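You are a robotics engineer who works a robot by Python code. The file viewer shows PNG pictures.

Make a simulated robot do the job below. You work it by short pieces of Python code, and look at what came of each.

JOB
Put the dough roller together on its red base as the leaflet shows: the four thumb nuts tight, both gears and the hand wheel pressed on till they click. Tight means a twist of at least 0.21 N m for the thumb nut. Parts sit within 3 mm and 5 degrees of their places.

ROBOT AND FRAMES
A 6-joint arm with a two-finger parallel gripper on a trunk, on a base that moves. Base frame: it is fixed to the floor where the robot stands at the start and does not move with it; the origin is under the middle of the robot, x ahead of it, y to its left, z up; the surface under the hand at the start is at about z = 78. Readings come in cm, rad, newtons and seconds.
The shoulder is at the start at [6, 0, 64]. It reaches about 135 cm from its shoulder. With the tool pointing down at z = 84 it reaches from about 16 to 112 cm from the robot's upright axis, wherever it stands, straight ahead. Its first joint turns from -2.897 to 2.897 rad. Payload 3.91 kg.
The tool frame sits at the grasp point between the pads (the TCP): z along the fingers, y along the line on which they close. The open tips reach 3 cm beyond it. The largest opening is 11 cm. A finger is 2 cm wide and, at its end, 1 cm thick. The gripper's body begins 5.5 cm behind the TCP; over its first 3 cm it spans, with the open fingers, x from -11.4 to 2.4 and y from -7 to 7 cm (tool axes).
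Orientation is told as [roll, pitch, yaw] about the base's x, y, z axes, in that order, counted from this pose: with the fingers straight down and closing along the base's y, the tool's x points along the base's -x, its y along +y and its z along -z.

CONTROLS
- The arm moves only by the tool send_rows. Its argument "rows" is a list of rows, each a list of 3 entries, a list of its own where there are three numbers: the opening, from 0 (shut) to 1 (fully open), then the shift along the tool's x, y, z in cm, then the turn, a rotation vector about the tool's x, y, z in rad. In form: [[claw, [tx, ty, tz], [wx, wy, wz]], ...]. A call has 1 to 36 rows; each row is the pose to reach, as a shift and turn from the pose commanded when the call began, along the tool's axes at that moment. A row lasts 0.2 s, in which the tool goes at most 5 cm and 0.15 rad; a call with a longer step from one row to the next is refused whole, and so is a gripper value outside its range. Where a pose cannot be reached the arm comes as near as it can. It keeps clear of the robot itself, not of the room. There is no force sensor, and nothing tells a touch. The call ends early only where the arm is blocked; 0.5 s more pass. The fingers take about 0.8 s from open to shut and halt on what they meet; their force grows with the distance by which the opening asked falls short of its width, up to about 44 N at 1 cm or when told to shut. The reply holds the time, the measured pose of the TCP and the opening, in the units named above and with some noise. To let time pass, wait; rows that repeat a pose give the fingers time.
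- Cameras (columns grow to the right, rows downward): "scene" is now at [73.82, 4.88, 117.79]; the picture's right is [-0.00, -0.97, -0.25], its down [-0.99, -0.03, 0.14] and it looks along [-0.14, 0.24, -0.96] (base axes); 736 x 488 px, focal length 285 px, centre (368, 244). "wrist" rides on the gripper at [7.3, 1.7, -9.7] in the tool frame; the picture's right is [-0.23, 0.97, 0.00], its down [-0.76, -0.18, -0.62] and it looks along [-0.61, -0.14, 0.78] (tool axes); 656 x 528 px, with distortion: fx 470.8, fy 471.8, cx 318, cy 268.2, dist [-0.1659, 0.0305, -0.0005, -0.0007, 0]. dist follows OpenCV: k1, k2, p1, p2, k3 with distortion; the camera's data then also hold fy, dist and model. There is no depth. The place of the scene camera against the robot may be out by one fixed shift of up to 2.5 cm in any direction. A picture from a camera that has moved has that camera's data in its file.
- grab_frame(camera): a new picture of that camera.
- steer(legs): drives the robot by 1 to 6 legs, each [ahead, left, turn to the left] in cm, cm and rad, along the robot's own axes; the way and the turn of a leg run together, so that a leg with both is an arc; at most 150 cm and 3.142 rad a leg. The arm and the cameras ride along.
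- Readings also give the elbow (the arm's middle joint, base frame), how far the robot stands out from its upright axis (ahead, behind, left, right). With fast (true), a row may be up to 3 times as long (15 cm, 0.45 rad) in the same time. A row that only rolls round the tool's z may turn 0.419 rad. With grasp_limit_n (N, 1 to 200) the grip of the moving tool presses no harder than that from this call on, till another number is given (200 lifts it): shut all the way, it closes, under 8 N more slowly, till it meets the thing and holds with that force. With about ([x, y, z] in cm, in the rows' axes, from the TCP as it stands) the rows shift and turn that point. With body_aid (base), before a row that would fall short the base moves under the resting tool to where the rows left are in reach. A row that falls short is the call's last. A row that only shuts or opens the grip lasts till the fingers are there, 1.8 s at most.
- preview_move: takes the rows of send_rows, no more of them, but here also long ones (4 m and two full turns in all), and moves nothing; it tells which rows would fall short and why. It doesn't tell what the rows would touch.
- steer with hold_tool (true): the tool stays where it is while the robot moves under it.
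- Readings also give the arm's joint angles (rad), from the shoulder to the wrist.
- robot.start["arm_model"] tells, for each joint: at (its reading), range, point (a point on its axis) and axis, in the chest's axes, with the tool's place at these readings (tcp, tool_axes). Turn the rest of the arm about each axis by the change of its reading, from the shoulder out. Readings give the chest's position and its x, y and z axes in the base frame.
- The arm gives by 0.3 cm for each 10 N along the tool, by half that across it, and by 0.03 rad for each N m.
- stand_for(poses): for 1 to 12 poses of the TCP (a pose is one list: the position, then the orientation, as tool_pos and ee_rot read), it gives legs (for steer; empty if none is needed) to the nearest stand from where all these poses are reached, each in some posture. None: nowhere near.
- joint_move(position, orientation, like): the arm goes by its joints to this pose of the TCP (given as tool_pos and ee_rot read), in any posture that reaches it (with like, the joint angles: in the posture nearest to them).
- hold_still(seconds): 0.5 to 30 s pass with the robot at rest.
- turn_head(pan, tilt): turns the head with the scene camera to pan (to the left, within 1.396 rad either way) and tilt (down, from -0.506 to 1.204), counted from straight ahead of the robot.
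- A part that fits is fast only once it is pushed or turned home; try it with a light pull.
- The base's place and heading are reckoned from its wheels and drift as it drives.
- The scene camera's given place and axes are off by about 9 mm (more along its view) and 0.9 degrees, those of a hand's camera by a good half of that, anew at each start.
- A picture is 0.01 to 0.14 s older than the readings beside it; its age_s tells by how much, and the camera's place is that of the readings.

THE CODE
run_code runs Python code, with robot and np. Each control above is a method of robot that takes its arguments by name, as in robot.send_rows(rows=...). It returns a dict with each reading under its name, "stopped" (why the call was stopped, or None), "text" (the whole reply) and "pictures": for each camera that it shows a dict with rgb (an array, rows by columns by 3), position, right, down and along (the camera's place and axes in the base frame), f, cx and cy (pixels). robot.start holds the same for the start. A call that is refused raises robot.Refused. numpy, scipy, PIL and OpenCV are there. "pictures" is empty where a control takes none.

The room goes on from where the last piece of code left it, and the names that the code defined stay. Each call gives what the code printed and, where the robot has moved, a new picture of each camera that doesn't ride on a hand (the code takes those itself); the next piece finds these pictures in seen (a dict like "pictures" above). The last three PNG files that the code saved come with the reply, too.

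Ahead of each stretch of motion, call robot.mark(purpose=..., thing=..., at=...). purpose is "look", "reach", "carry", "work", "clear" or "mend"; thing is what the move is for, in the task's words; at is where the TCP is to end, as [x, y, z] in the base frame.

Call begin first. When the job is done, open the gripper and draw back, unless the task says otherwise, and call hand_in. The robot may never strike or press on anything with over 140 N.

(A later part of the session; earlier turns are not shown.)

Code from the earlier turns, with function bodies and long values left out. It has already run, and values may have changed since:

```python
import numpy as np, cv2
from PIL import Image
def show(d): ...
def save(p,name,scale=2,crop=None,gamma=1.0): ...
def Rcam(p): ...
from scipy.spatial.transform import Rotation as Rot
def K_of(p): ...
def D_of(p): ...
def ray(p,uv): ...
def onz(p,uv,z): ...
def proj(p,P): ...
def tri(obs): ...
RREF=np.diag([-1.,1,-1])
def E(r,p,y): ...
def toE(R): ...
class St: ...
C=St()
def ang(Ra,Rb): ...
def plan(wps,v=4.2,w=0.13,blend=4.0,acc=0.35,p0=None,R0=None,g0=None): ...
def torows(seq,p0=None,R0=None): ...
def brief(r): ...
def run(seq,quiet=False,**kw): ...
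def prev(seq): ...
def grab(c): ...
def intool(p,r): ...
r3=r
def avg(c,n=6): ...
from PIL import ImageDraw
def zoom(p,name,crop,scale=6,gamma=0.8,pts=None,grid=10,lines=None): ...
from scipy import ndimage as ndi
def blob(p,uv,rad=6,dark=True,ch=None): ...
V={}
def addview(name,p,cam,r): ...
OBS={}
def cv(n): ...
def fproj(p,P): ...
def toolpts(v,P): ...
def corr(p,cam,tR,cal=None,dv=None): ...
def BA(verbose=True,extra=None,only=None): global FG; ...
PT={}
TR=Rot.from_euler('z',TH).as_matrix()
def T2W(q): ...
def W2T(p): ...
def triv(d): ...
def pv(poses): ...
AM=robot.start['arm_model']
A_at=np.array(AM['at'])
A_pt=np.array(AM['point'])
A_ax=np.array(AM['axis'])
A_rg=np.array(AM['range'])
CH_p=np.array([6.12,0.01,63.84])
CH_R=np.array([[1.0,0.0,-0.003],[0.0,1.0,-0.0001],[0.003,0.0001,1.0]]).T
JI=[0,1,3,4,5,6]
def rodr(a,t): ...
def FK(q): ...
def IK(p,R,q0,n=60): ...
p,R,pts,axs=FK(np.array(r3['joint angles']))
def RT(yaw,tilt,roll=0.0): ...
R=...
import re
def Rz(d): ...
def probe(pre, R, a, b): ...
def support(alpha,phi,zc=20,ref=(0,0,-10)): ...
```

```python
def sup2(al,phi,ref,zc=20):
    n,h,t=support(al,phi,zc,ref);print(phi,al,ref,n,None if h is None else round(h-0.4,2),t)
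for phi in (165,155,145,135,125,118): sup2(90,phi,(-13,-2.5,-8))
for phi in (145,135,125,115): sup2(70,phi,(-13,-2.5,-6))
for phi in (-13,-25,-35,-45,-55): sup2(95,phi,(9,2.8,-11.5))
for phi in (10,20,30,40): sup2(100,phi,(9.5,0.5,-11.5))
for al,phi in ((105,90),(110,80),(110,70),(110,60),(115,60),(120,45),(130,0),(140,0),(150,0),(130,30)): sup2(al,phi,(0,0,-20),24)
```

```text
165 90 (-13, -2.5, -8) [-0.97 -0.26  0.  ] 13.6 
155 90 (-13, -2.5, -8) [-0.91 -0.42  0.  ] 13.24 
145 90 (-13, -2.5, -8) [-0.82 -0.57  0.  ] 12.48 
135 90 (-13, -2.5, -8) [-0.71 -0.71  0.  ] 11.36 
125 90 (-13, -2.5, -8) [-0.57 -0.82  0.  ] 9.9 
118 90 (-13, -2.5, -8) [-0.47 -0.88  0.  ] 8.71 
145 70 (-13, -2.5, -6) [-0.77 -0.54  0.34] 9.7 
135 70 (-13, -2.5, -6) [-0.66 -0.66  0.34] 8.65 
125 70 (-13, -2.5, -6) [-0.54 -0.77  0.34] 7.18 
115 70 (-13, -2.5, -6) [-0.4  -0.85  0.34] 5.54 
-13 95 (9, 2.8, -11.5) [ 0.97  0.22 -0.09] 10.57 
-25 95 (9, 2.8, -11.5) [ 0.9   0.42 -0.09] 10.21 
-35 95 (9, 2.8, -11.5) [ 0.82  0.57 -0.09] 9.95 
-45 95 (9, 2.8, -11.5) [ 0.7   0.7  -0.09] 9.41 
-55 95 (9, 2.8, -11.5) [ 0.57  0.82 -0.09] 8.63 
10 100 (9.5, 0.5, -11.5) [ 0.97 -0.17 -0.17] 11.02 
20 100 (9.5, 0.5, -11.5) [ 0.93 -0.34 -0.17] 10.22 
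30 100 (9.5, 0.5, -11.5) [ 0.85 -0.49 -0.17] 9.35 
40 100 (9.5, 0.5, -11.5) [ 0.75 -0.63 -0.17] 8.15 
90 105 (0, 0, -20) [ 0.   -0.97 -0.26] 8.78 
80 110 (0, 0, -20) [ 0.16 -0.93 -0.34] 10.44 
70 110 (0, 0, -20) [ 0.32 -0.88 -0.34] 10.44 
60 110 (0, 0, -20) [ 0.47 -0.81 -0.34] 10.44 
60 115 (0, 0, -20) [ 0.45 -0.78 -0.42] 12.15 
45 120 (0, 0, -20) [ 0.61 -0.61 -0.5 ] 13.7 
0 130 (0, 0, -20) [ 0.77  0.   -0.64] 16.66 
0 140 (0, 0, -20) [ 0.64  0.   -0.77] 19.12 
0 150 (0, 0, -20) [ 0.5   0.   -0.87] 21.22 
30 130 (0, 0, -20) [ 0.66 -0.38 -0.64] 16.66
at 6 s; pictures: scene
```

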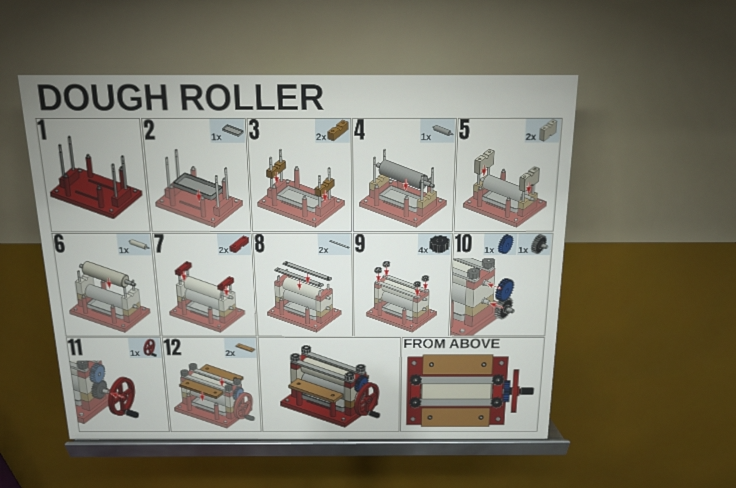

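```python
def boxpts(lo,hi,h=0.45):
    ax=[np.linspace(lo[i],hi[i],max(2,int(np.ceil((hi[i]-lo[i])/h))+1)) for i in range(3)]
    G=np.stack(np.meshgrid(*ax,indexing='ij'),-1);m=np.zeros(G.shape[:3],bool);m[[0,-1]]=1;m[:,[0,-1]]=1;m[:,:,[0,-1]]=1
    return G[m]
HEAD=[0.0,-0.2]
_c={}
def handpts(w,head):
    key=(round(w,1),tuple(np.round(head,2)))
    if key in _c: return _c[key]
    d={}
    f=np.r_[boxpts((-1,0,0.3),(1,1.0,2.6),.3),boxpts((-1,0,2.6),(1,0.7,3.0),.3),boxpts((-1,0,-5.5),(1,1.48,0.3),.35)]+[0,w/2,0]
    d['finger']=np.r_[f,f*[1,-1,1]]
    d['rail']=np.r_[boxpts((-2.4,-5.8,-7.6),(2.4,5.8,-5.5)),boxpts((-2.4,-5.5,-11.5),(2.4,5.5,-7.6),.6)]
    cam=boxpts((6,0,-13),(9.6,3.5,-9.3));cam=cam[(0.87*cam[:,0]+0.5*cam[:,2]<2.7)&(0.87*cam[:,0]-0.5*cam[:,2]<14.1)]
    d['cam']=np.r_[cam,boxpts((2.4,-0.8,-12.5),(6.5,2.3,-8.8),.6)]
    hb=boxpts((-4.1,-2.7,0.8),(1.5,2.7,8.3),.5);hb=hb[(hb[:,0]>-3.75)|((hb[:,2]>2.5)&(hb[:,2]<6))|True]
    Rh=Rot.from_euler('XY',[-head[0],head[1]]).as_matrix()
    d['head']=np.r_[hb@Rh.T+[-8.56,0,-12.84],boxpts((-11.0,-2.5,-15.3),(-2.4,2.5,-10.6),.7)]
    _c[key]=d;return d
def sdbox(P,lo,hi):
    lo=np.array(lo,float);hi=np.array(hi,float);q=np.abs(P-(lo+hi)/2)-(hi-lo)/2
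    return np.linalg.norm(np.maximum(q,0),axis=1)+np.minimum(q.max(1),0)
def sdcyl(P,c,ax,r,a,b):
    o=[i for i in range(3) if i!=ax];q=np.c_[np.hypot(P[:,o[0]]-c[0],P[:,o[1]]-c[1])-r,np.abs(P[:,ax]-(a+b)/2)-(b-a)/2]
    return np.linalg.norm(np.maximum(q,0),axis=1)+np.minimum(q.max(1),0)
ENV={}
def ebox(n,lo,hi): ENV[n]=('b',np.array(lo,float),np.array(hi,float))
def ecyl(n,c,ax,r,a,b):
    o=[i for i in range(3) if i!=ax];lo=np.zeros(3);hi=np.zeros(3);lo[ax]=a;hi[ax]=b;lo[o]=np.array(c)-r;hi[o]=np.array(c)+r
    ENV[n]=('c',lo,hi,(c,ax,r,a,b))
ebox('table',(48.1,-36.2,70),(81,62,78.25));ebox('mat',(48.3,-34.4,78),(80.8,15.2,78.85))
ebox('wall',(80.7,-100,0),(100,100,200));ebox('lwall',(-100,61.8,0),(100,80,200))
ebox('ledge',(70.0,-7.2,108.6),(81,36.6,110.9))
for i in range(9): ebox('sheet%d'%i,(70.3+0.58*i,-5.3,110.5+3*i),(81,34.8,113.5+3*i))
UC,VC=68.62,40.53
ebox('plate',(60.1,28.7,78),(77,52.2,79.65))
for s,n in((-1,'R'),(1,'L')):
    ebox('ped'+n,(UC-4,VC+s*9.5-1,79),(UC+4,VC+s*9.5+1,82.55))
    for t,m in((-1,'N'),(1,'F')):
        ecyl('rod'+m+n,(UC+t*2.8,VC+s*9.5),2,0.32,82,94.0);ecyl('post'+m+n,(UC+t*6.65,VC+s*6),2,0.75,79,86.0);ecyl('pin'+m+n,(UC+t*6.65,VC+s*6),2,0.35,86,87.0)
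ebox('tray',(50.4,34.4,78.2),(57.6,49.4,79.6))
for n,v,z in(('y1',12.58,81.25),('y2',8.07,81.25),('wh1',3.56,83.8),('r1',-5.44,80.57),('r2',-9.94,80.57)): ebox(n,(48.94,v-1,78.8),(56.94,v+1,z))
ebox('wh2',(68.1,-18.5,78.8),(70.3,-10.4,83.8))
for n,u in(('steel',76.0),('white',69.5)): ecyl(n,(u,81.35),1,2.45,-5.7,11.2);ecyl(n+'ax',(u,81.35),1,0.5,-9.2,13.5)
for n,c in dict(n1=(56.46,-1.73),n2=(51.23,-20.64),n3=(51.86,-27.42),n4=(51.23,-31.05)).items(): ecyl(n,c,2,1.55,78.8,80.5)
ecyl('blue',(52.52,-14.95),2,2.75,78.8,80.25);ecyl('black',(76.9,-14.46),2,2.75,78.8,80.25);ecyl('stub',(76.9,-14.46),2,0.9,80,82.3)
ecyl('wheel',(74.13,-25.92),2,4.95,78.8,80.4);ecyl('handle',(74.1,-22),2,0.9,80,84.5)
ebox('w1',(61.6,-12.3,80),(66.7,2.8,80.75));ebox('w2',(61.7,-30.5,80),(66.8,-15.4,80.75));ebox('b1',(58.7,-7.5,79.8),(60.5,13.6,80.3));ebox('b2',(58.2,-29,79.8),(60.2,-7.8,80.3))
def sd(n,P):
    e=ENV[n];return sdbox(P,e[1],e[2]) if e[0]=='b' else sdcyl(P,*e[3])
def clear(p,R,w,q=None,head=None,skip=(),held=None,lim=2.0):
    """p,R in base frame; returns {(part,obstacle):distance} under lim"""
    pt=W2T(p);Rt=TR.T@R;out={}
    parts={k:(P@Rt.T+pt,0) for k,P in handpts(w,HEAD if head is None else head).items()}
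    parts['wrist']=(np.array([[0,0,z] for z in np.linspace(-14,-20.5,10)])@Rt.T+pt,3.5)
    if q is not None:
        _,_,pts,_=FK(q);a=pt+Rt@[0,0,-20.5];b=W2T(pts[3]);parts['forearm']=(a+np.linspace(0,1,40)[:,None]*(b-a),3.9)
    if held is not None: parts['held']=(held@Rt.T+pt,0)
    for k,(P,rad) in parts.items():
        lo=P.min(0)-rad-lim;hi=P.max(0)+rad+lim
        for n,e in ENV.items():
            if n in skip or (k,n) in skip or (e[1]>hi).any() or (e[2]<lo).any(): continue
            d=sd(n,P).min()-rad
            if d<lim: out[(k,n)]=round(float(d),2)
    return out
def check(seq,skip=(),held=None,head=None,lim=1.0,q0=None,w=None,sub=2,p0=None,R0=None,quiet=False):
    q=np.array(C.last['joint angles'] if q0 is None else q0,float);worst={};pp,RR=(C.p,C.R) if p0 is None else (p0,R0);qs=[]
    for i,(p,R,g) in enumerate(seq):
        for t in np.arange(1,sub+1)/sub:
            p1=pp+(p-pp)*t;R1=RR@Rot.from_rotvec(t*Rot.from_matrix(RR.T@R).as_rotvec()).as_matrix()
            q,e=IK(p1,R1,q);qs.append(q)
            for k,d in clear(p1,R1,g*11 if w is None else w,q,head,skip,held,lim).items():
                if k not in worst or d<worst[k][0]: worst[k]=(d,i)
        pp,RR=p,R
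    qs=np.array(qs);m=np.minimum(qs-A_rg[:,0],A_rg[:,1]-qs)[:,JI].min(0)
    if not quiet: print(len(seq),'rows; q end',qs[-1],'margins',m,'min|q5| %.2f'%np.abs(qs[:,5]).min(),'max dq',np.abs(np.diff(qs,axis=0)).max().round(2)*sub if len(qs)>1 else 0,'\n  near:',sorted(worst.items(),key=lambda a:a[1]))
    return qs[-1]
def G2T(g,R,d): return T2W(g)-R[:,2]*d     # TCP for a grip point d beyond the TCP
def pose_ok(g,R,d,w,head=None,skip=(),q0=None,lim=1.5):
    p=G2T(g,R,d);q,e=IK(p,R,[-0.5,0,0,1.8,0,1.1,0] if q0 is None else q0)
    return q,sorted(clear(p,R,w,q,head,skip,None,lim).items(),key=lambda a:a[1])
H5=[0.099,0.539]
for lean in (0,8,15):
  for sh in (4,5,5.8):
    print(lean,sh,*pose_ok((UC,VC-sh,80.3),RT(-90,lean,0),3,7.6,H5))
```

```text
0 4 [-0.7   0.28  0.    1.67 -0.    1.19  2.11] [(('head', 'rodFR'), -0.13), (('head', 'rodNR'), 0.02), (('finger', 'plate'), 0.65), (('finger', 'postNR'), 0.95), (('finger', 'postFR'), 0.95), (('forearm', 'ledge'), 1.04), (('finger', 'pinNR'), 1.35), (('finger', 'pinFR'), 1.35), (('wrist', 'ledge'), 1.49)]
0 5 [-0.69  0.27  0.    1.69 -0.    1.19  2.1 ] [(('head', 'rodFR'), -0.15), (('head', 'rodNR'), 0.0), (('finger', 'postNR'), 0.62), (('finger', 'postFR'), 0.62), (('finger', 'plate'), 0.65), (('finger', 'pinNR'), 1.02), (('finger', 'pinFR'), 1.02), (('forearm', 'ledge'), 1.04), (('wrist', 'ledge'), 1.49)]
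0 5.8 [-0.68  0.26  0.    1.69 -0.    1.19  2.09] [(('head', 'rodFR'), -0.22), (('head', 'rodNR'), -0.02), (('finger', 'postNR'), 0.63), (('finger', 'postFR'), 0.63), (('finger', 'plate'), 0.65), (('rail', 'rodNR'), 0.99), (('rail', 'rodFR'), 0.99), (('finger', 'pinNR'), 1.03), (('finger', 'pinFR'), 1.03), (('forearm', 'ledge'), 1.04), (('wrist', 'ledge'), 1.49)]
8 4 [-0.74  0.3   0.    1.64 -0.12  1.28  2.19] [(('head', 'rodFR'), -0.08), (('head', 'rodNR'), 0.09), (('finger', 'plate'), 0.51), (('finger', 'postNR'), 1.2), (('finger', 'postFR'), 1.2)]
8 5 [-0.73  0.3   0.    1.65 -0.12  1.27  2.18] [(('head', 'rodFR'), -0.09), (('head', 'rodNR'), 0.09), (('finger', 'plate'), 0.51), (('finger', 'postNR'), 0.67), (('finger', 'postFR'), 0.67), (('finger', 'pinNR'), 1.23), (('finger', 'pinFR'), 1.23), (('forearm', 'ledge'), 1.45)]
8 5.8 [-0.72  0.29  0.    1.66 -0.12  1.27  2.17] [(('head', 'rodFR'), -0.16), (('head', 'rodNR'), 0.09), (('finger', 'plate'), 0.51), (('finger', 'postNR'), 0.62), (('finger', 'postFR'), 0.62), (('finger', 'pinNR'), 1.02), (('finger', 'pinFR'), 1.02), (('forearm', 'ledge'), 1.32)]
15 4 [-0.77  0.33  0.    1.61 -0.22  1.36  2.24] [(('head', 'rodFR'), -0.06), (('head', 'rodNR'), 0.17), (('cam', 'rodFL'), 0.22), (('finger', 'plate'), 0.39), (('finger', 'postNR'), 1.42), (('finger', 'postFR'), 1.42)]
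15 5 [-0.76  0.32  0.    1.62 -0.22  1.35  2.23] [(('head', 'rodFR'), -0.07), (('head', 'rodNR'), 0.17), (('finger', 'plate'), 0.39), (('finger', 'postNR'), 0.8), (('finger', 'postFR'), 0.8), (('cam', 'rodFL'), 1.2)]
15 5.8 [-0.75  0.32  0.    1.63 -0.22  1.35  2.22] [(('head', 'rodFR'), -0.06), (('head', 'rodNR'), 0.13), (('finger', 'plate'), 0.39), (('finger', 'postNR'), 0.62), (('finger', 'postFR'), 0.62), (('finger', 'pinNR'), 1.18), (('finger', 'pinFR'), 1.18)]
at 6 s; pictures: none, as the robot has not moved
```

```python
robot.mark(purpose='look',thing='red base and tray',at=[44,18,123])
r=robot.turn_head(pan=0.0,tilt=0.5);C.last=r;HEAD=[0,0.5];print(r['text'])
def state():
    return C.last
def snap(n,cams=('scene','wrist'),k=4):
    out=[]
    for c in cams:
        p=avg(c,k);name=c[0].upper()+str(n);addview(name,p,c,C.last);V[name]['open']=C.last['opening'];out.append(name)
    return out
snap(4,('scene',))
for lean in (0,8,15):
  for sh in (4,5):
    print(lean,sh,*pose_ok((UC,VC-sh,80.3),RT(90,-lean,0),3,7.6))
```

```text
clock: 7.2
tool_pos: [43.99, 17.94, 123.07]
ee_rot: [0.003, -1.047, 0.147]
opening: 10.97
joint angles: [-0.644, -0.548, 0.0, 1.901, -0.559, 0.88, 0.642]
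elbow: [-15.4, -16.08, 117.18]
robot x, y, heading: [-0.04, -0.42, -0.001]
stands out: [48.0, 30.5, 30.5, 30.5]
chest position: [5.97, -0.02, 63.94]
chest axes: [[1.0, 0.0, -0.0006], [0.0, 1.0, 0.0004], [0.0006, -0.0004, 1.0]]
head pan, tilt: [0.0, 0.499]
0 4 [-0.7   0.28  0.    1.67 -0.    1.19 -1.03] [(('cam', 'rodNR'), 0.21), (('finger', 'plate'), 0.65), (('finger', 'postNR'), 0.95), (('finger', 'postFR'), 0.95), (('forearm', 'ledge'), 1.04), (('finger', 'pinNR'), 1.35), (('finger', 'pinFR'), 1.35), (('head', 'rodNL'), 1.41), (('head', 'rodFL'), 1.41), (('wrist', 'ledge'), 1.49)]
0 5 [-0.69  0.27  0.    1.69  0.    1.19 -1.04] [(('cam', 'rodNR'), 0.24), (('finger', 'postNR'), 0.62), (('finger', 'postFR'), 0.62), (('finger', 'plate'), 0.65), (('finger', 'pinNR'), 1.02), (('finger', 'pinFR'), 1.02), (('forearm', 'ledge'), 1.04), (('wrist', 'ledge'), 1.49)]
8 4 [-0.74  0.3   0.    1.64 -0.12  1.28 -0.96] [(('head', 'rodNL'), -0.22), (('head', 'rodFL'), -0.22), (('cam', 'rodNR'), -0.13), (('finger', 'plate'), 0.51), (('finger', 'postNR'), 1.2), (('finger', 'postFR'), 1.2)]
8 5 [-0.73  0.3   0.    1.65 -0.12  1.27 -0.97] [(('cam', 'rodNR'), -0.07), (('finger', 'plate'), 0.51), (('finger', 'postNR'), 0.67), (('finger', 'postFR'), 0.67), (('head', 'rodNL'), 0.69), (('head', 'rodFL'), 0.69), (('finger', 'pinNR'), 1.23), (('finger', 'pinFR'), 1.23), (('forearm', 'ledge'), 1.45)]
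15 4 [-0.77  0.33  0.    1.61 -0.22  1.36 -0.9 ] [(('head', 'rodNL'), -0.22), (('head', 'rodFL'), -0.22), (('finger', 'plate'), 0.39), (('cam', 'rodNR'), 0.52), (('finger', 'postNR'), 1.42), (('finger', 'postFR'), 1.42)]
15 5 [-0.76  0.32  0.    1.62 -0.22  1.35 -0.91] [(('head', 'rodNL'), -0.21), (('head', 'rodFL'), -0.21), (('cam', 'rodNR'), 0.2), (('finger', 'plate'), 0.39), (('finger', 'postNR'), 0.8), (('finger', 'postFR'), 0.8)]
at 7 s; pictures: scene
```

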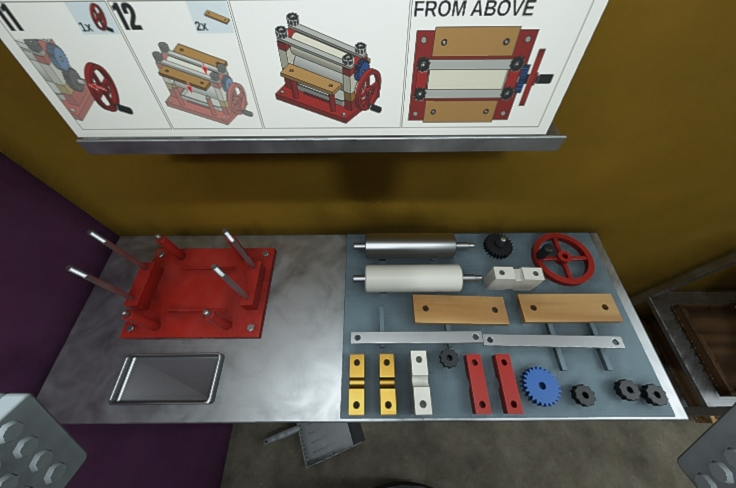

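```python
def TP(g,R,d=0): return G2T(g,R,d)
Ra=RT(60,12,0)
seq=plan([(TP((53,33,104),Ra),Ra,1.0)])
check(seq,lim=3)
robot.mark(purpose='reach',thing='tray',at=[float(a) for a in TP((54,37,78.9),RT(90,0,0),3)])
r=run(seq);print(r['stands out'])
snap(5)
save(V['W5']['p'],'b.png',2);save(V['S5']['p'],'a.png',2)
```

```text
13 rows; q end [-0.75 -0.09  0.    1.73  0.09  1.31 -0.47] margins [2.11 0.92 0.66 2.31 0.7  2.38] min|q5| 0.88 max dq 0.12 
  near: []
t 11.1 pos [46.97, 41.21, 103.97] rot [0.0, -0.211, 1.209] open 10.97 q [-0.759, -0.094, 0.0, 1.735, 0.094, 1.309, -0.464] stop None ["joints allow a turn about the tool's z of: [3.491, -2.443]"]
   meas-cmd [ 0.04  0.04 -0.03] [0.001, -0.001, -0.001]
[53.8, 30.5, 50.7, 30.5]
at 11 s; pictures: scene, b.png, a.png
```

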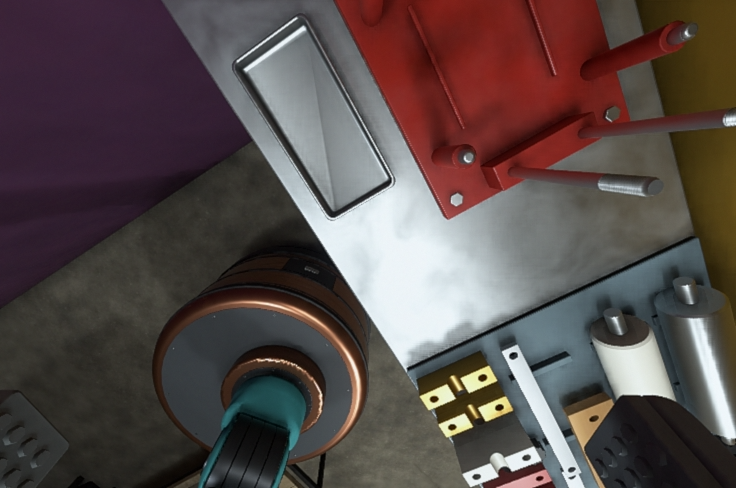

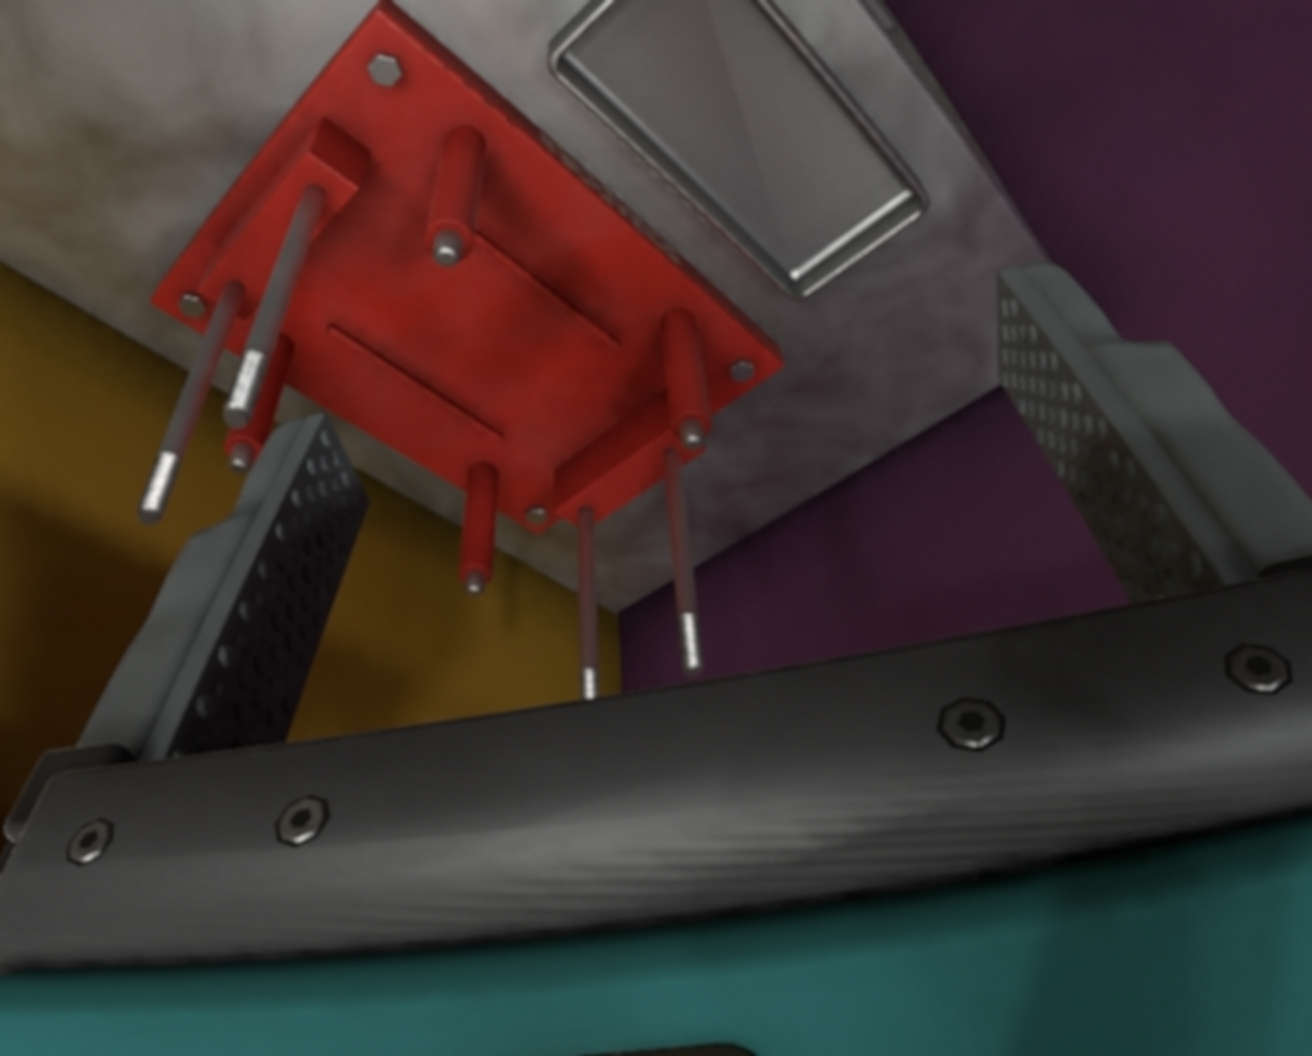

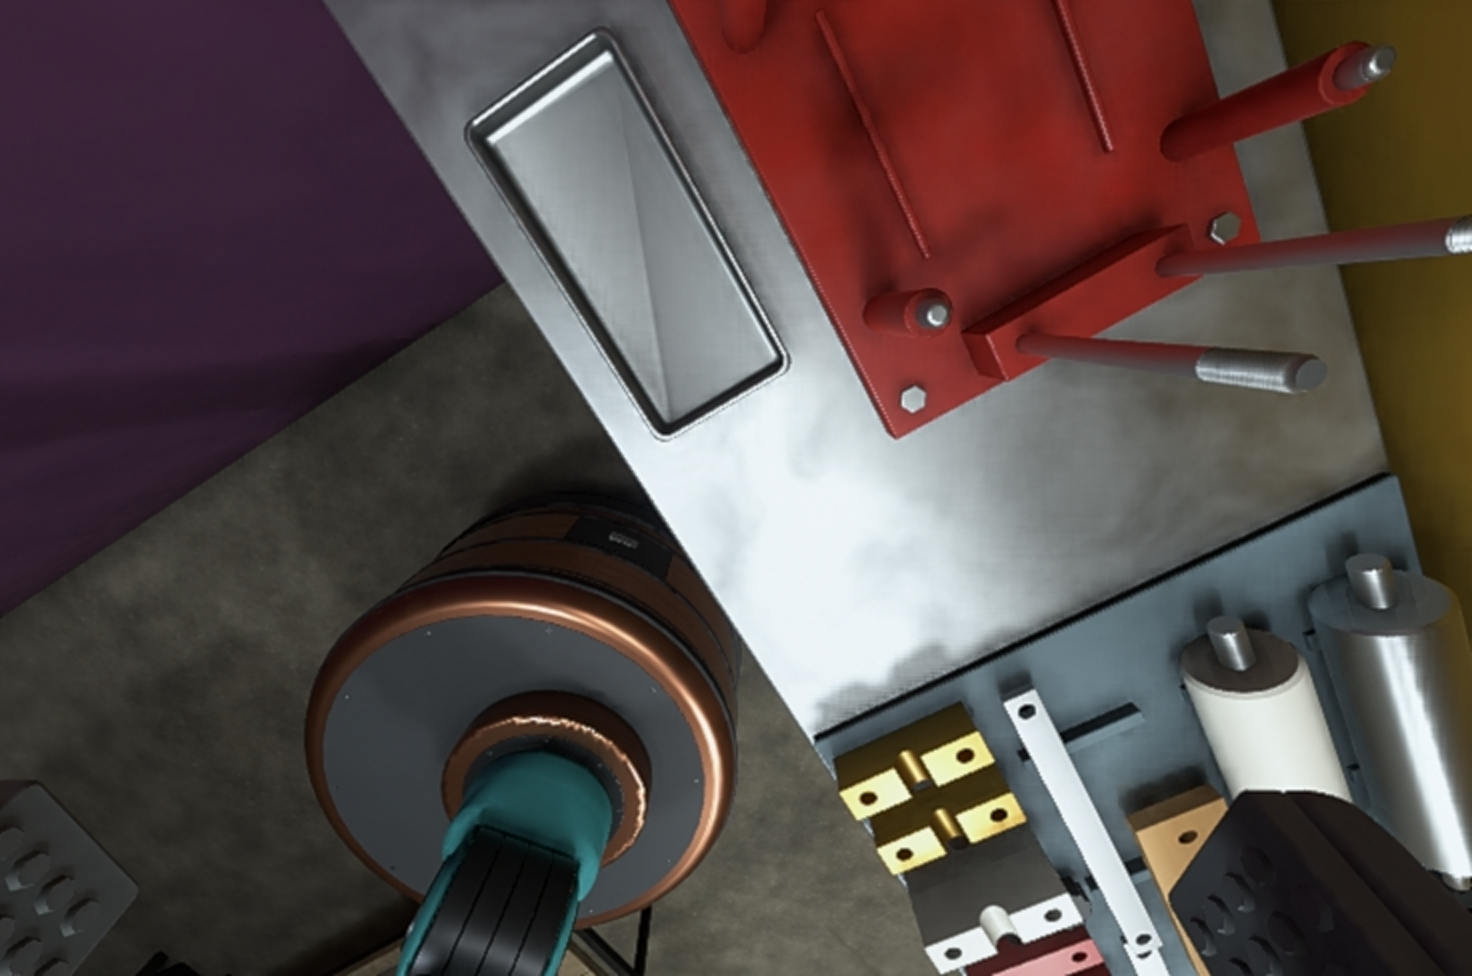

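```python
def basepts():
    d={}
    for s,n in((-1,'R'),(1,'L')):
        for t,m in((-1,'N'),(1,'F')):
            d['rod'+m+n]=(UC+t*2.8,VC+s*9.55,94);d['pin'+m+n]=(UC+t*6.65,VC+s*6,86.9);d['sc'+m+n]=(UC+t*7.05,VC+s*10.1,79.8)
    return {k:T2W(v) for k,v in d.items()}
BP=basepts()
zoom(V['S5']['p'],'a.png',(400,0,736,240),5,0.8,pts=fproj(cv('S5'),np.array(list(BP.values()))))
zoom(V['W5']['p'],'b.png',(60,0,250,270),6,0.7,pts=fproj(cv('W5'),np.array(list(BP.values()))))
zoom(V['W5']['p'],'c.png',(210,130,410,360),6,0.7,pts=fproj(cv('W5'),np.array(list(BP.values()))))
```

```text
at 11 s; pictures: a.png, b.png, c.png
```

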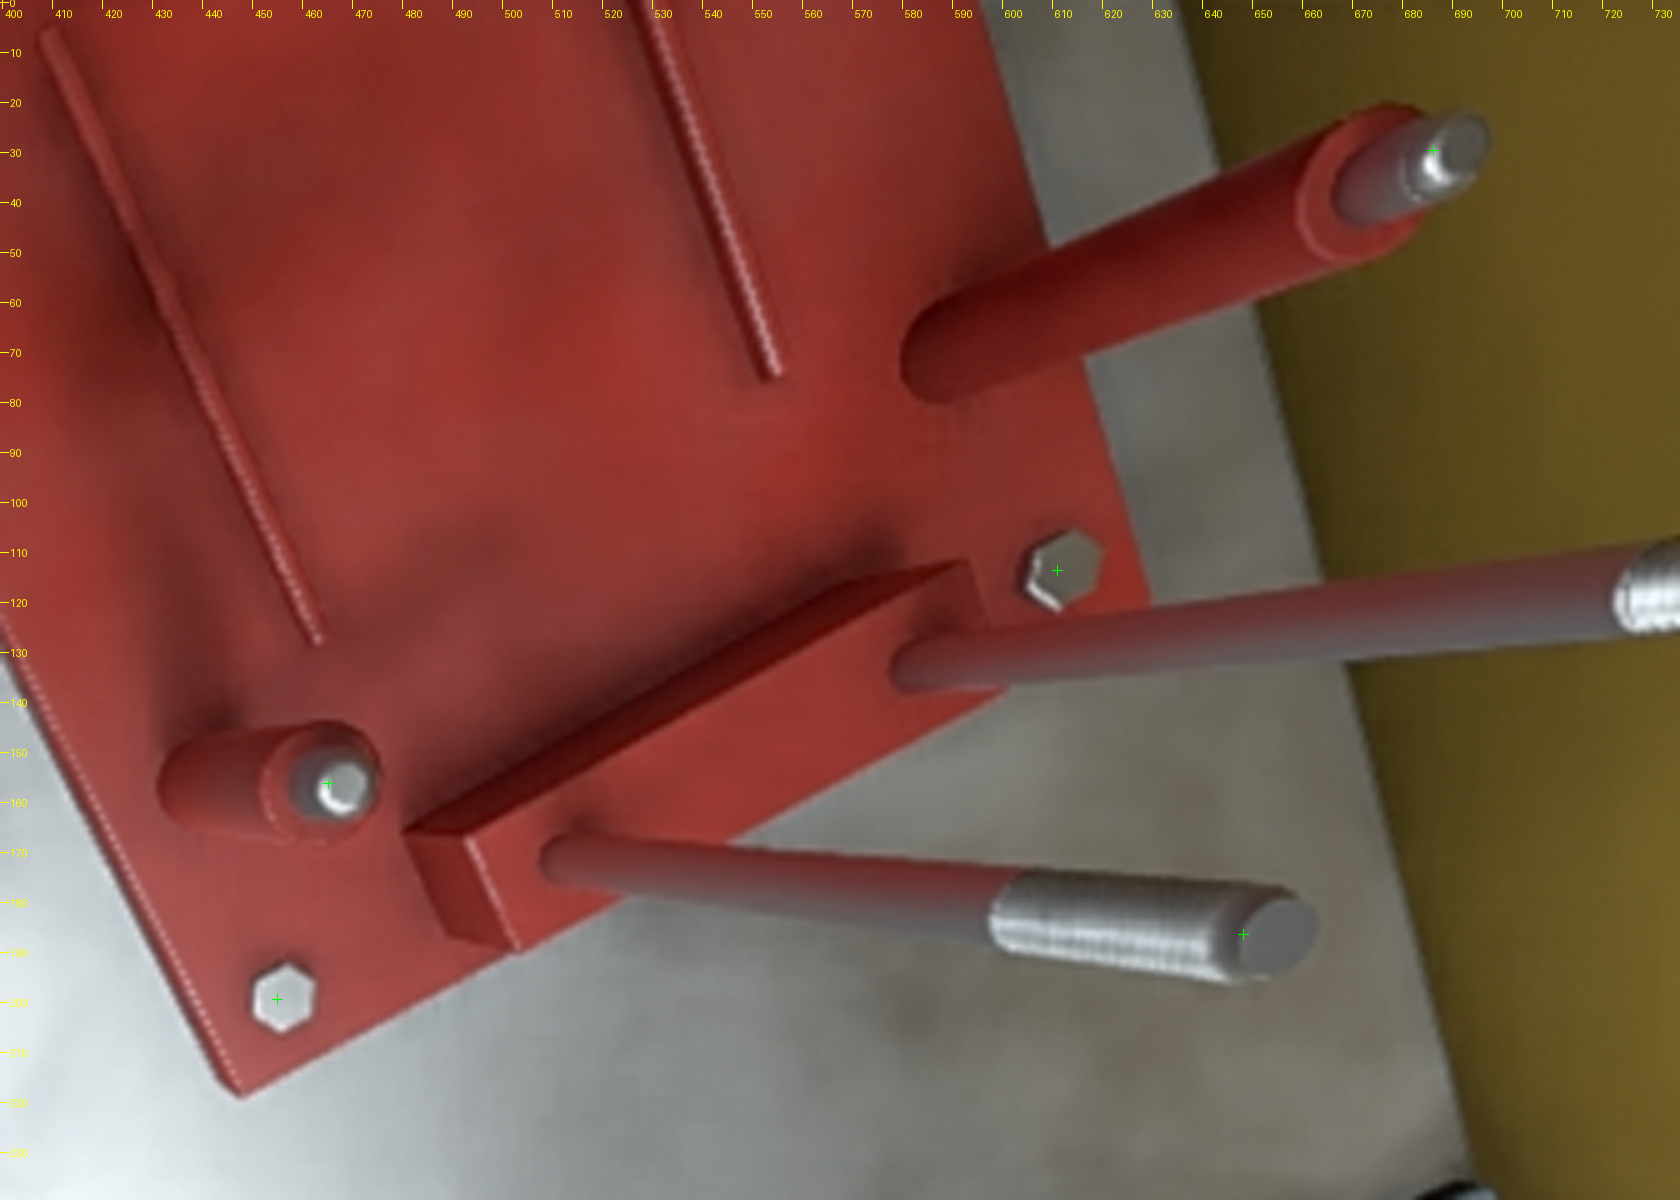

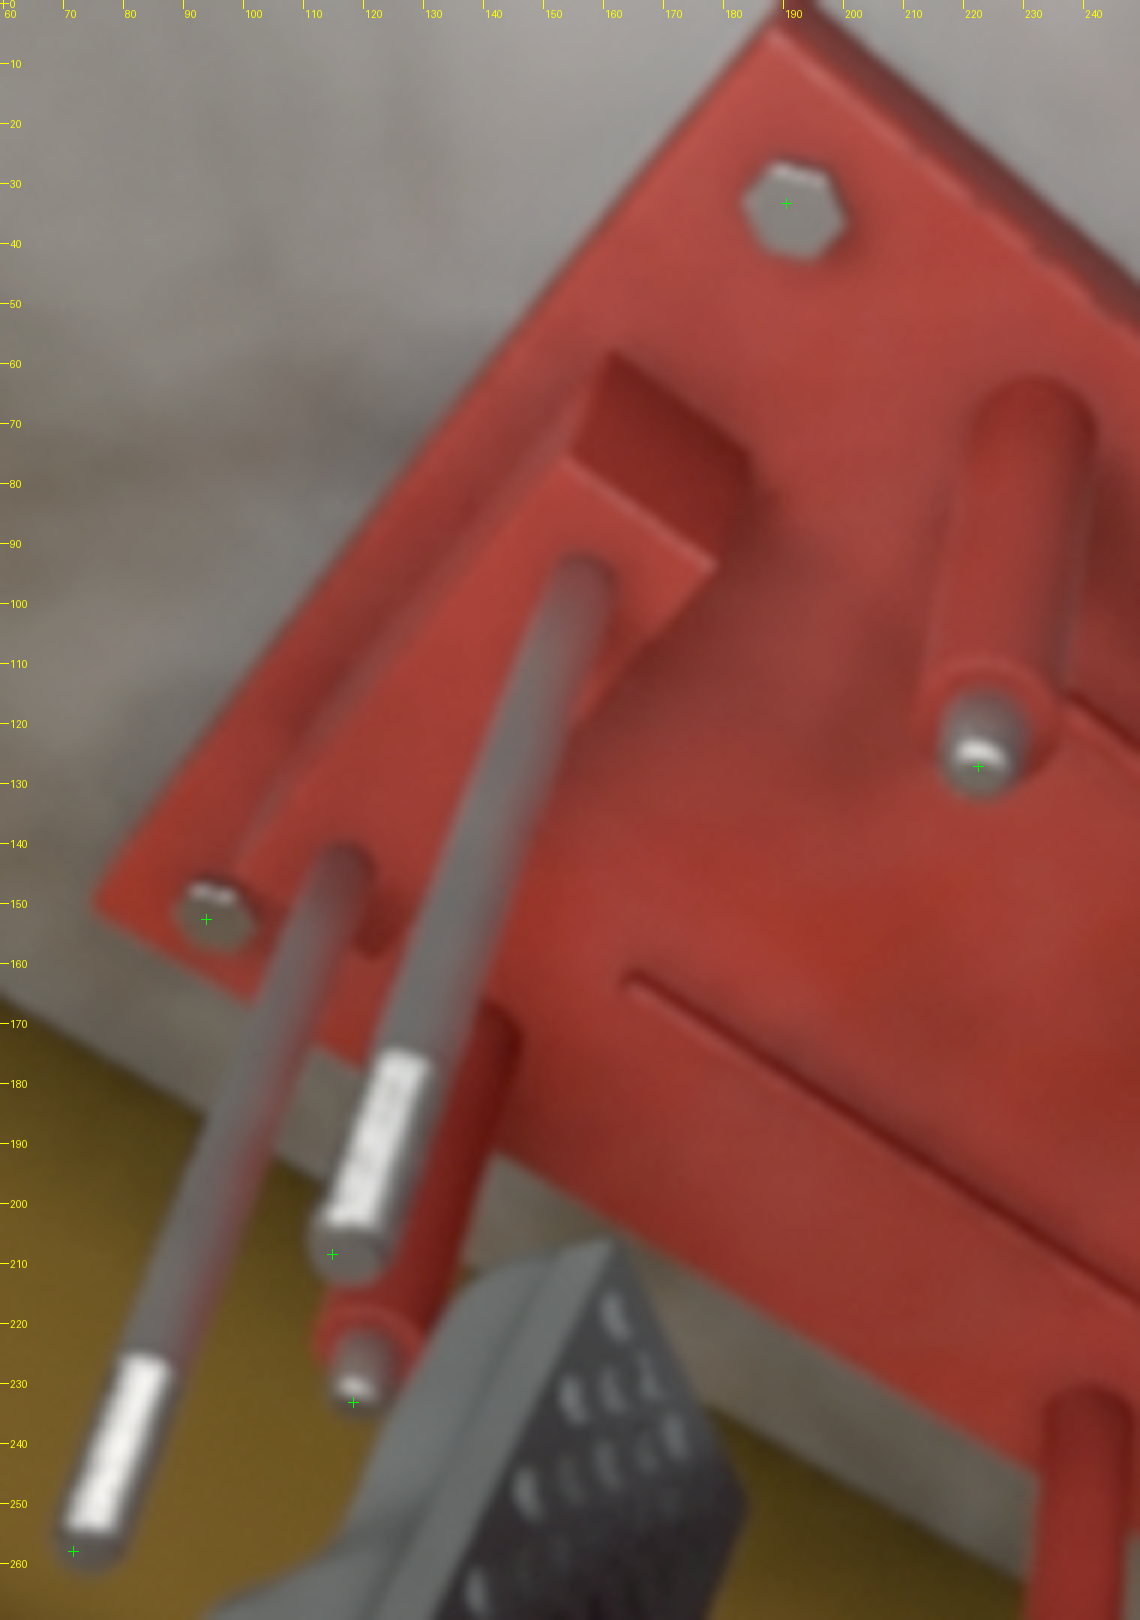

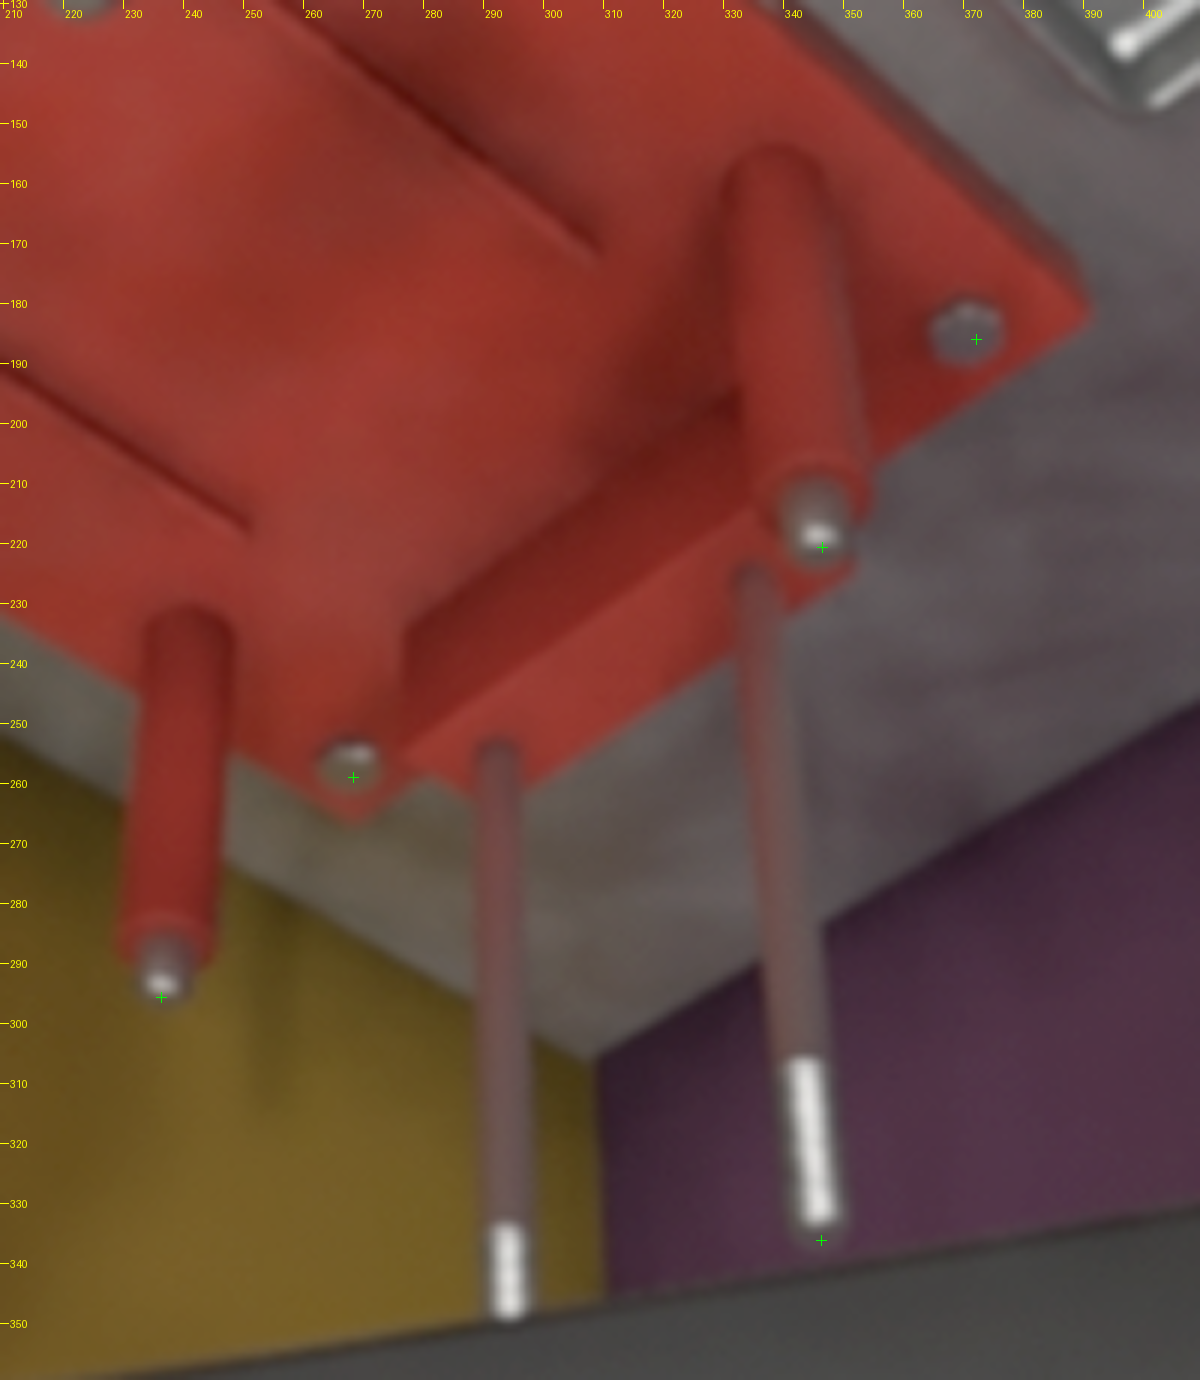

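```python
# ---------- primitives, in the base frame: ('b',centre,R,half) / ('c',p0,p1,r)
def hit(pr,o,P,eps=0.06):
    d=P-o;L=np.linalg.norm(d,axis=1);d=d/L[:,None]
    if pr[0]=='b':
        oo=(o-pr[1])@pr[2];dd=d@pr[2];h=np.array(pr[3])-eps;dd=np.where(np.abs(dd)<1e-9,1e-9,dd)
        t1=(-h-oo)/dd;t2=(h-oo)/dd;a=np.minimum(t1,t2).max(1);b=np.maximum(t1,t2).min(1)
    else:
        ax=pr[2]-pr[1];H=np.linalg.norm(ax);ax=ax/H;oo=o-pr[1];oz=oo@ax;dz=d@ax;dz=np.where(np.abs(dz)<1e-9,1e-9,dz);op=oo-oz*ax;dp=d-dz[:,None]*ax
        A=(dp*dp).sum(1)+1e-12;B=dp@op;Cc=op@op-(pr[3]-eps)**2;D=B*B-A*Cc;s=np.sqrt(np.maximum(D,0))
        t1=(eps-oz)/dz;t2=(H-eps-oz)/dz;a=np.maximum((-B-s)/A,np.minimum(t1,t2));b=np.where(D>0,np.minimum((-B+s)/A,np.maximum(t1,t2)),-1e9)
    return (a<b)&(b>0)&(a<L)
def seg(a,b,n,m=0.08):
    t=np.linspace(m,1-m,n)[:,None];return a+(b-a)*t,np.tile((b-a)/np.linalg.norm(b-a),(n,1))
def sil(o,p0,p1,r,n):
    ax=(p1-p0)/np.linalg.norm(p1-p0);w=o-p0;w=w-ax*(w@ax);D=np.linalg.norm(w);w/=D;s=np.cross(ax,w);c=min(r/D,0.999)
    return [seg(p0+r*(c*w+k*np.sqrt(1-c*c)*s),p1+r*(c*w+k*np.sqrt(1-c*c)*s),n) for k in(1,-1)]
def circ(c,ax,r,n,a0=0,a1=2*np.pi):
    ax=np.array(ax,float);e=np.cross(ax,[0.3,0.5,0.81]);e/=np.linalg.norm(e);f=np.cross(ax,e);t=np.linspace(a0,a1,n,endpoint=False)[:,None]
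    return c+r*(np.cos(t)*e+np.sin(t)*f),-np.sin(t)*e+np.cos(t)*f
def boxedges(c,R,h,which='tvb',step=0.5):
    out=[];h=np.array(h,float)
    for ax in range(3):
        o=[i for i in range(3) if i!=ax]
        for s1 in(-1,1):
            for s2 in(-1,1):
                a=np.zeros(3);a[o[0]]=s1;a[o[1]]=s2;a[ax]=-1;b=a.copy();b[ax]=1
                kind='v' if ax==2 else('t' if a[2]>0 else 'b')
                if kind in which: out.append(seg(c+R@(a*h),c+R@(b*h),{0:10,1:10,2:4}[ax] if step is None else step[ax] if hasattr(step,'__len__') else 8))
    return out
def handprims(v):
    tp,tR,w=V[v]['tp'],V[v]['tR'],V[v].get('open',10.97);out=[('b',tp+tR@[0,0,-9],tR,(2.55,6,3.6))]
    for s in(1,-1): out+=[('b',tp+tR@[0,s*(w/2+.5),1.5],tR,(1.2,.7,1.7)),('b',tp+tR@[0,s*(w/2+.75),-2.5],tR,(1.25,.95,3.0))]
    return out
EXTRA_OCC=[('b',T2W((75.5,14.7,124)),TR,(5.6,22,15.3))]
def smooth(p):
    if '_g' not in p: p['_g']=ndi.gaussian_filter(255*(p['rgb']/255.)**1.0,(0.6,0.6,0))
    return p['_g']
def measure(q,img,edges,prims,rad=3,thr=5):
    P=np.concatenate([e[0] for e in edges]);T=np.concatenate([e[1] for e in edges]);o=q['position']
    c=(P-o)@Rcam(q);ok=(c[:,2]>0.5)&(np.hypot(c[:,0],c[:,1])<(1.0 if 'dist' in q else 9)*c[:,2])
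    uv=fproj(q,P);t=fproj(q,P+0.01*T)-uv;tn=np.linalg.norm(t,axis=1);t/=tn[:,None]+1e-12;n=np.c_[-t[:,1],t[:,0]];H,W=img.shape[:2]
    ok&=(uv[:,0]>4)&(uv[:,0]<W-5)&(uv[:,1]>4)&(uv[:,1]<H-5)
    for pr in prims: ok&=~hit(pr,o,P)
    idx=np.where(ok)[0]
    if len(idx)==0: return idx,np.zeros((0,2)),np.zeros((0,2))
    s=np.arange(-rad-1,rad+1.01,0.25);prof=0
    for k in(-1,0,1):
        X=uv[idx,None,:]+s[None,:,None]*n[idx,None,:]+k*t[idx,None,:]
        prof=prof+np.stack([ndi.map_coordinates(img[...,ch],[X[...,1],X[...,0]],order=1,mode='nearest') for ch in range(3)],-1)/3
    g=np.linalg.norm(prof[:,4:]-prof[:,:-4],axis=2);ss=s[2:-2];g=ndi.gaussian_filter1d(g,1.2,axis=1);j=(g*np.exp(-0.5*(ss/(1.2*rad))**2)).argmax(1);r=np.arange(len(idx))
    for _ in range(4):
        jj=np.clip(j,1,len(ss)-2);j=jj+np.stack([g[r,jj-1],g[r,jj],g[r,jj+1]],1).argmax(1)-1
    good=(j>1)&(j<len(ss)-2)&(g[r,j]>thr);j=np.clip(j,1,len(ss)-2);a,b,c2=g[r,j-1],g[r,j],g[r,j+1];off=ss[j]+0.25*np.clip(0.5*(a-c2)/(a-2*b+c2-1e-9),-1,1)
    return idx[good],(uv[idx]+off[:,None]*n[idx])[good],n[idx][good]
BM=dict(u=68.65,v=40.53,yaw=0.0,pa=8.4,pb=11.65,pz=79.65,ra=2.8,rb=9.5,rr=0.4,rz=94.1,qa=6.65,qb=6.0,qr=0.72,qz=86.0,da=4.0,db=1.0,dz=82.55,tz=78.25,wall=80.7,lwall=61.8,front=48.2)
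def basemodel(m,o,sel=None):
    R=TR@Rz(m['yaw']);c=T2W((m['u'],m['v'],0));f=lambda a,b,z:c+R@np.array([a,b,z]);E_=[];Pm=[]
    Pm.append(('b',f(0,0,m['pz']-.7),R,(m['pa'],m['pb'],.7)))
    cn=[(1,1),(1,-1),(-1,-1),(-1,1)]
    for i in range(4):
        a,b=cn[i],cn[(i+1)%4];A=f(a[0]*m['pa'],a[1]*m['pb'],m['pz']);B=f(b[0]*m['pa'],b[1]*m['pb'],m['pz']);nn=R@np.array([a[0]+b[0],a[1]+b[1],0.])/2
        P,T=seg(A,B,24)
        if (o-A)@nn>-0.3: P=P+[0,0,-1000]
        E_.append((P,T))
    for s in(-1,1):
        Pm.append(('b',f(0,s*m['rb'],m['dz']-1.5),R,(m['da'],m['db'],1.5)))
        E_+=boxedges(f(0,s*m['rb'],m['dz']-1.5),R,(m['da'],m['db'],1.5),'t',(10,3,3))
        for t in(-1,1):
            a=f(t*m['ra'],s*m['rb'],m['dz']);b=f(t*m['ra'],s*m['rb'],m['rz']);Pm.append(('c',a,b,m['rr']));E_+=sil(o,a,b-[0,0,2.3],m['rr'],14)
            a=f(t*m['qa'],s*m['qb'],m['pz']);b=f(t*m['qa'],s*m['qb'],m['qz']);Pm.append(('c',a,b,m['qr']));Pm.append(('c',b,b+[0,0,1.2],0.45));E_+=sil(o,a,b,m['qr'],8)
    return E_,Pm
def drawm(v,name,edges,prims,crop=None,scale=3,gamma=0.7,meas=None):
    q=cv(v);P=np.concatenate([e[0] for e in edges]);c=(P-q['position'])@Rcam(q);ok=(c[:,2]>0.5)&(np.hypot(c[:,0],c[:,1])<(1.0 if 'dist' in q else 9)*c[:,2])
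    for pr in prims+handprims(v): ok&=~hit(pr,q['position'],P)
    H,W=q['rgb'].shape[:2];crop=crop or (0,0,W,H);zoom(q,name,crop,scale,gamma,grid=20 if scale<5 else 10)
    im=Image.open(name);d=ImageDraw.Draw(im)
    for u,w_ in fproj(q,P[ok]):
        x,y=(u-crop[0]+.5)*scale,(w_-crop[1]+.5)*scale;d.ellipse([x-1.2,y-1.2,x+1.2,y+1.2],fill=(0,255,0))
    im.save(name)
def addholes(v,names,rad):
    q=cv(v);H,W=q['rgb'].shape[:2]
    for k in names:
        uv=fproj(q,PT[k])[0];dist=np.linalg.norm(PT[k]-q['position']);b=blob(q,uv,rad,ch=0 if k[0]=='r' or k=='hub' else None)
        print(k,uv,b-uv,end='; ');OBS[(v,k)]=(b,0.4)
    print()
addholes('S4',['w2L','w2R','w1L','wh2L','wh2R','b1L','r1F','r1N','r2F','r2N','blue','n1','n2','n3','n4','y1F','y1N','y2F','y2N','wh1F','wh1N'],5)
addholes('S5',['y1F','y1N','y2F','y2N','wh1F','wh1N','b1L','w1L'],6.5)
for k in [('S0','b1R'),('S1','rodNR'),('S2','rodNR'),('S1','pinNR'),('S2','pinNR'),('S1','pinNL'),('S2','pinNL'),('S1','scNR'),('S2','scNR')]: OBS.pop(k,None)
for v,d in {'S5':dict(scNR=(456.5,199),scFR=(613.5,112.7),rodNR=(656,186.7),pinNR=(468.3,157),pinFR=(692.3,28.7)),'W5':dict(scNR=(191.7,35.7),scFR=(95.3,153.3),rodNR=(117.5,208.7),pinNR=(223,128.5),pinFR=(118.7,233.3))}.items():
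    for k,uv in d.items(): OBS[(v,k)]=(np.array(uv,float),0.6)
for k in ('rodNR','pinNR','scNR'): PT.pop(k)
zoom(V['S5']['p'],'a.png',(0,370,100,488),8,0.6);zoom(V['S5']['p'],'b.png',(560,370,680,488),8,0.5);zoom(V['S4']['p'],'c.png',(0,370,736,488),2,0.6,grid=20)
```

```text
w2L [533.09 307.23] [-0.03  0.09]; w2R [604.66 306.71] [-0.01  0.02]; w1L [425.3 308. ] [-0.09 -0.12]; wh2L [501.62 272.34] [-0.15 -0.16]; wh2R [535.31 273.25] [ 0.01 -0.13]; b1L [357.22 337.26] [-0.06 -0.03]; r1F [474.26 362.08] [ 0.04 -0.02]; r1N [481.96 403.96] [-0.04  0.08]; r2F [503.66 361.84] [0.   0.04]; r2N [513.44 403.73] [-0.04  0.09]; blue [541.97 385.14] [0.05 0.18]; n1 [449.28 357.19] [-0.17  0.09]; n2 [584.97 394.56] [0.06 0.16]; n3 [629.58 389.4 ] [-0.03  0.03]; n4 [656.81 394.1 ] [0.01 0.08]; y1F [356.61 362.1 ] [-0.16 -0.05]; y1N [356.05 404.57] [-0.12  0.03]; y2F [386.37 361.94] [-0.05 -0.01]; y2N [387.89 404.34] [-0.05  0.13]; wh1F [418.61 358.97] [-0.08  0.02]; wh1N [422.68 403.6 ] [-0.08  0.11]; 
y1F [480.68 377.81] [ 1.53 -0.39]; y1N [432.29 398.93] [ 1.34 -0.22]; y2F [497.42 407.47] [ 1.56 -0.32]; y2N [450.41 427.14] [ 1.34 -0.34]; wh1F [524.69 457.6 ] [ 1.39 -0.3 ]; wh1N [475.   476.96] [ 1.15 -0.62]; b1L [511.28 355.84] [ 1.72 -0.54]; w1L [591.72 418.62] [ 1.79 -0.41];
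at 11 s; pictures: a.png, b.png, c.png
```

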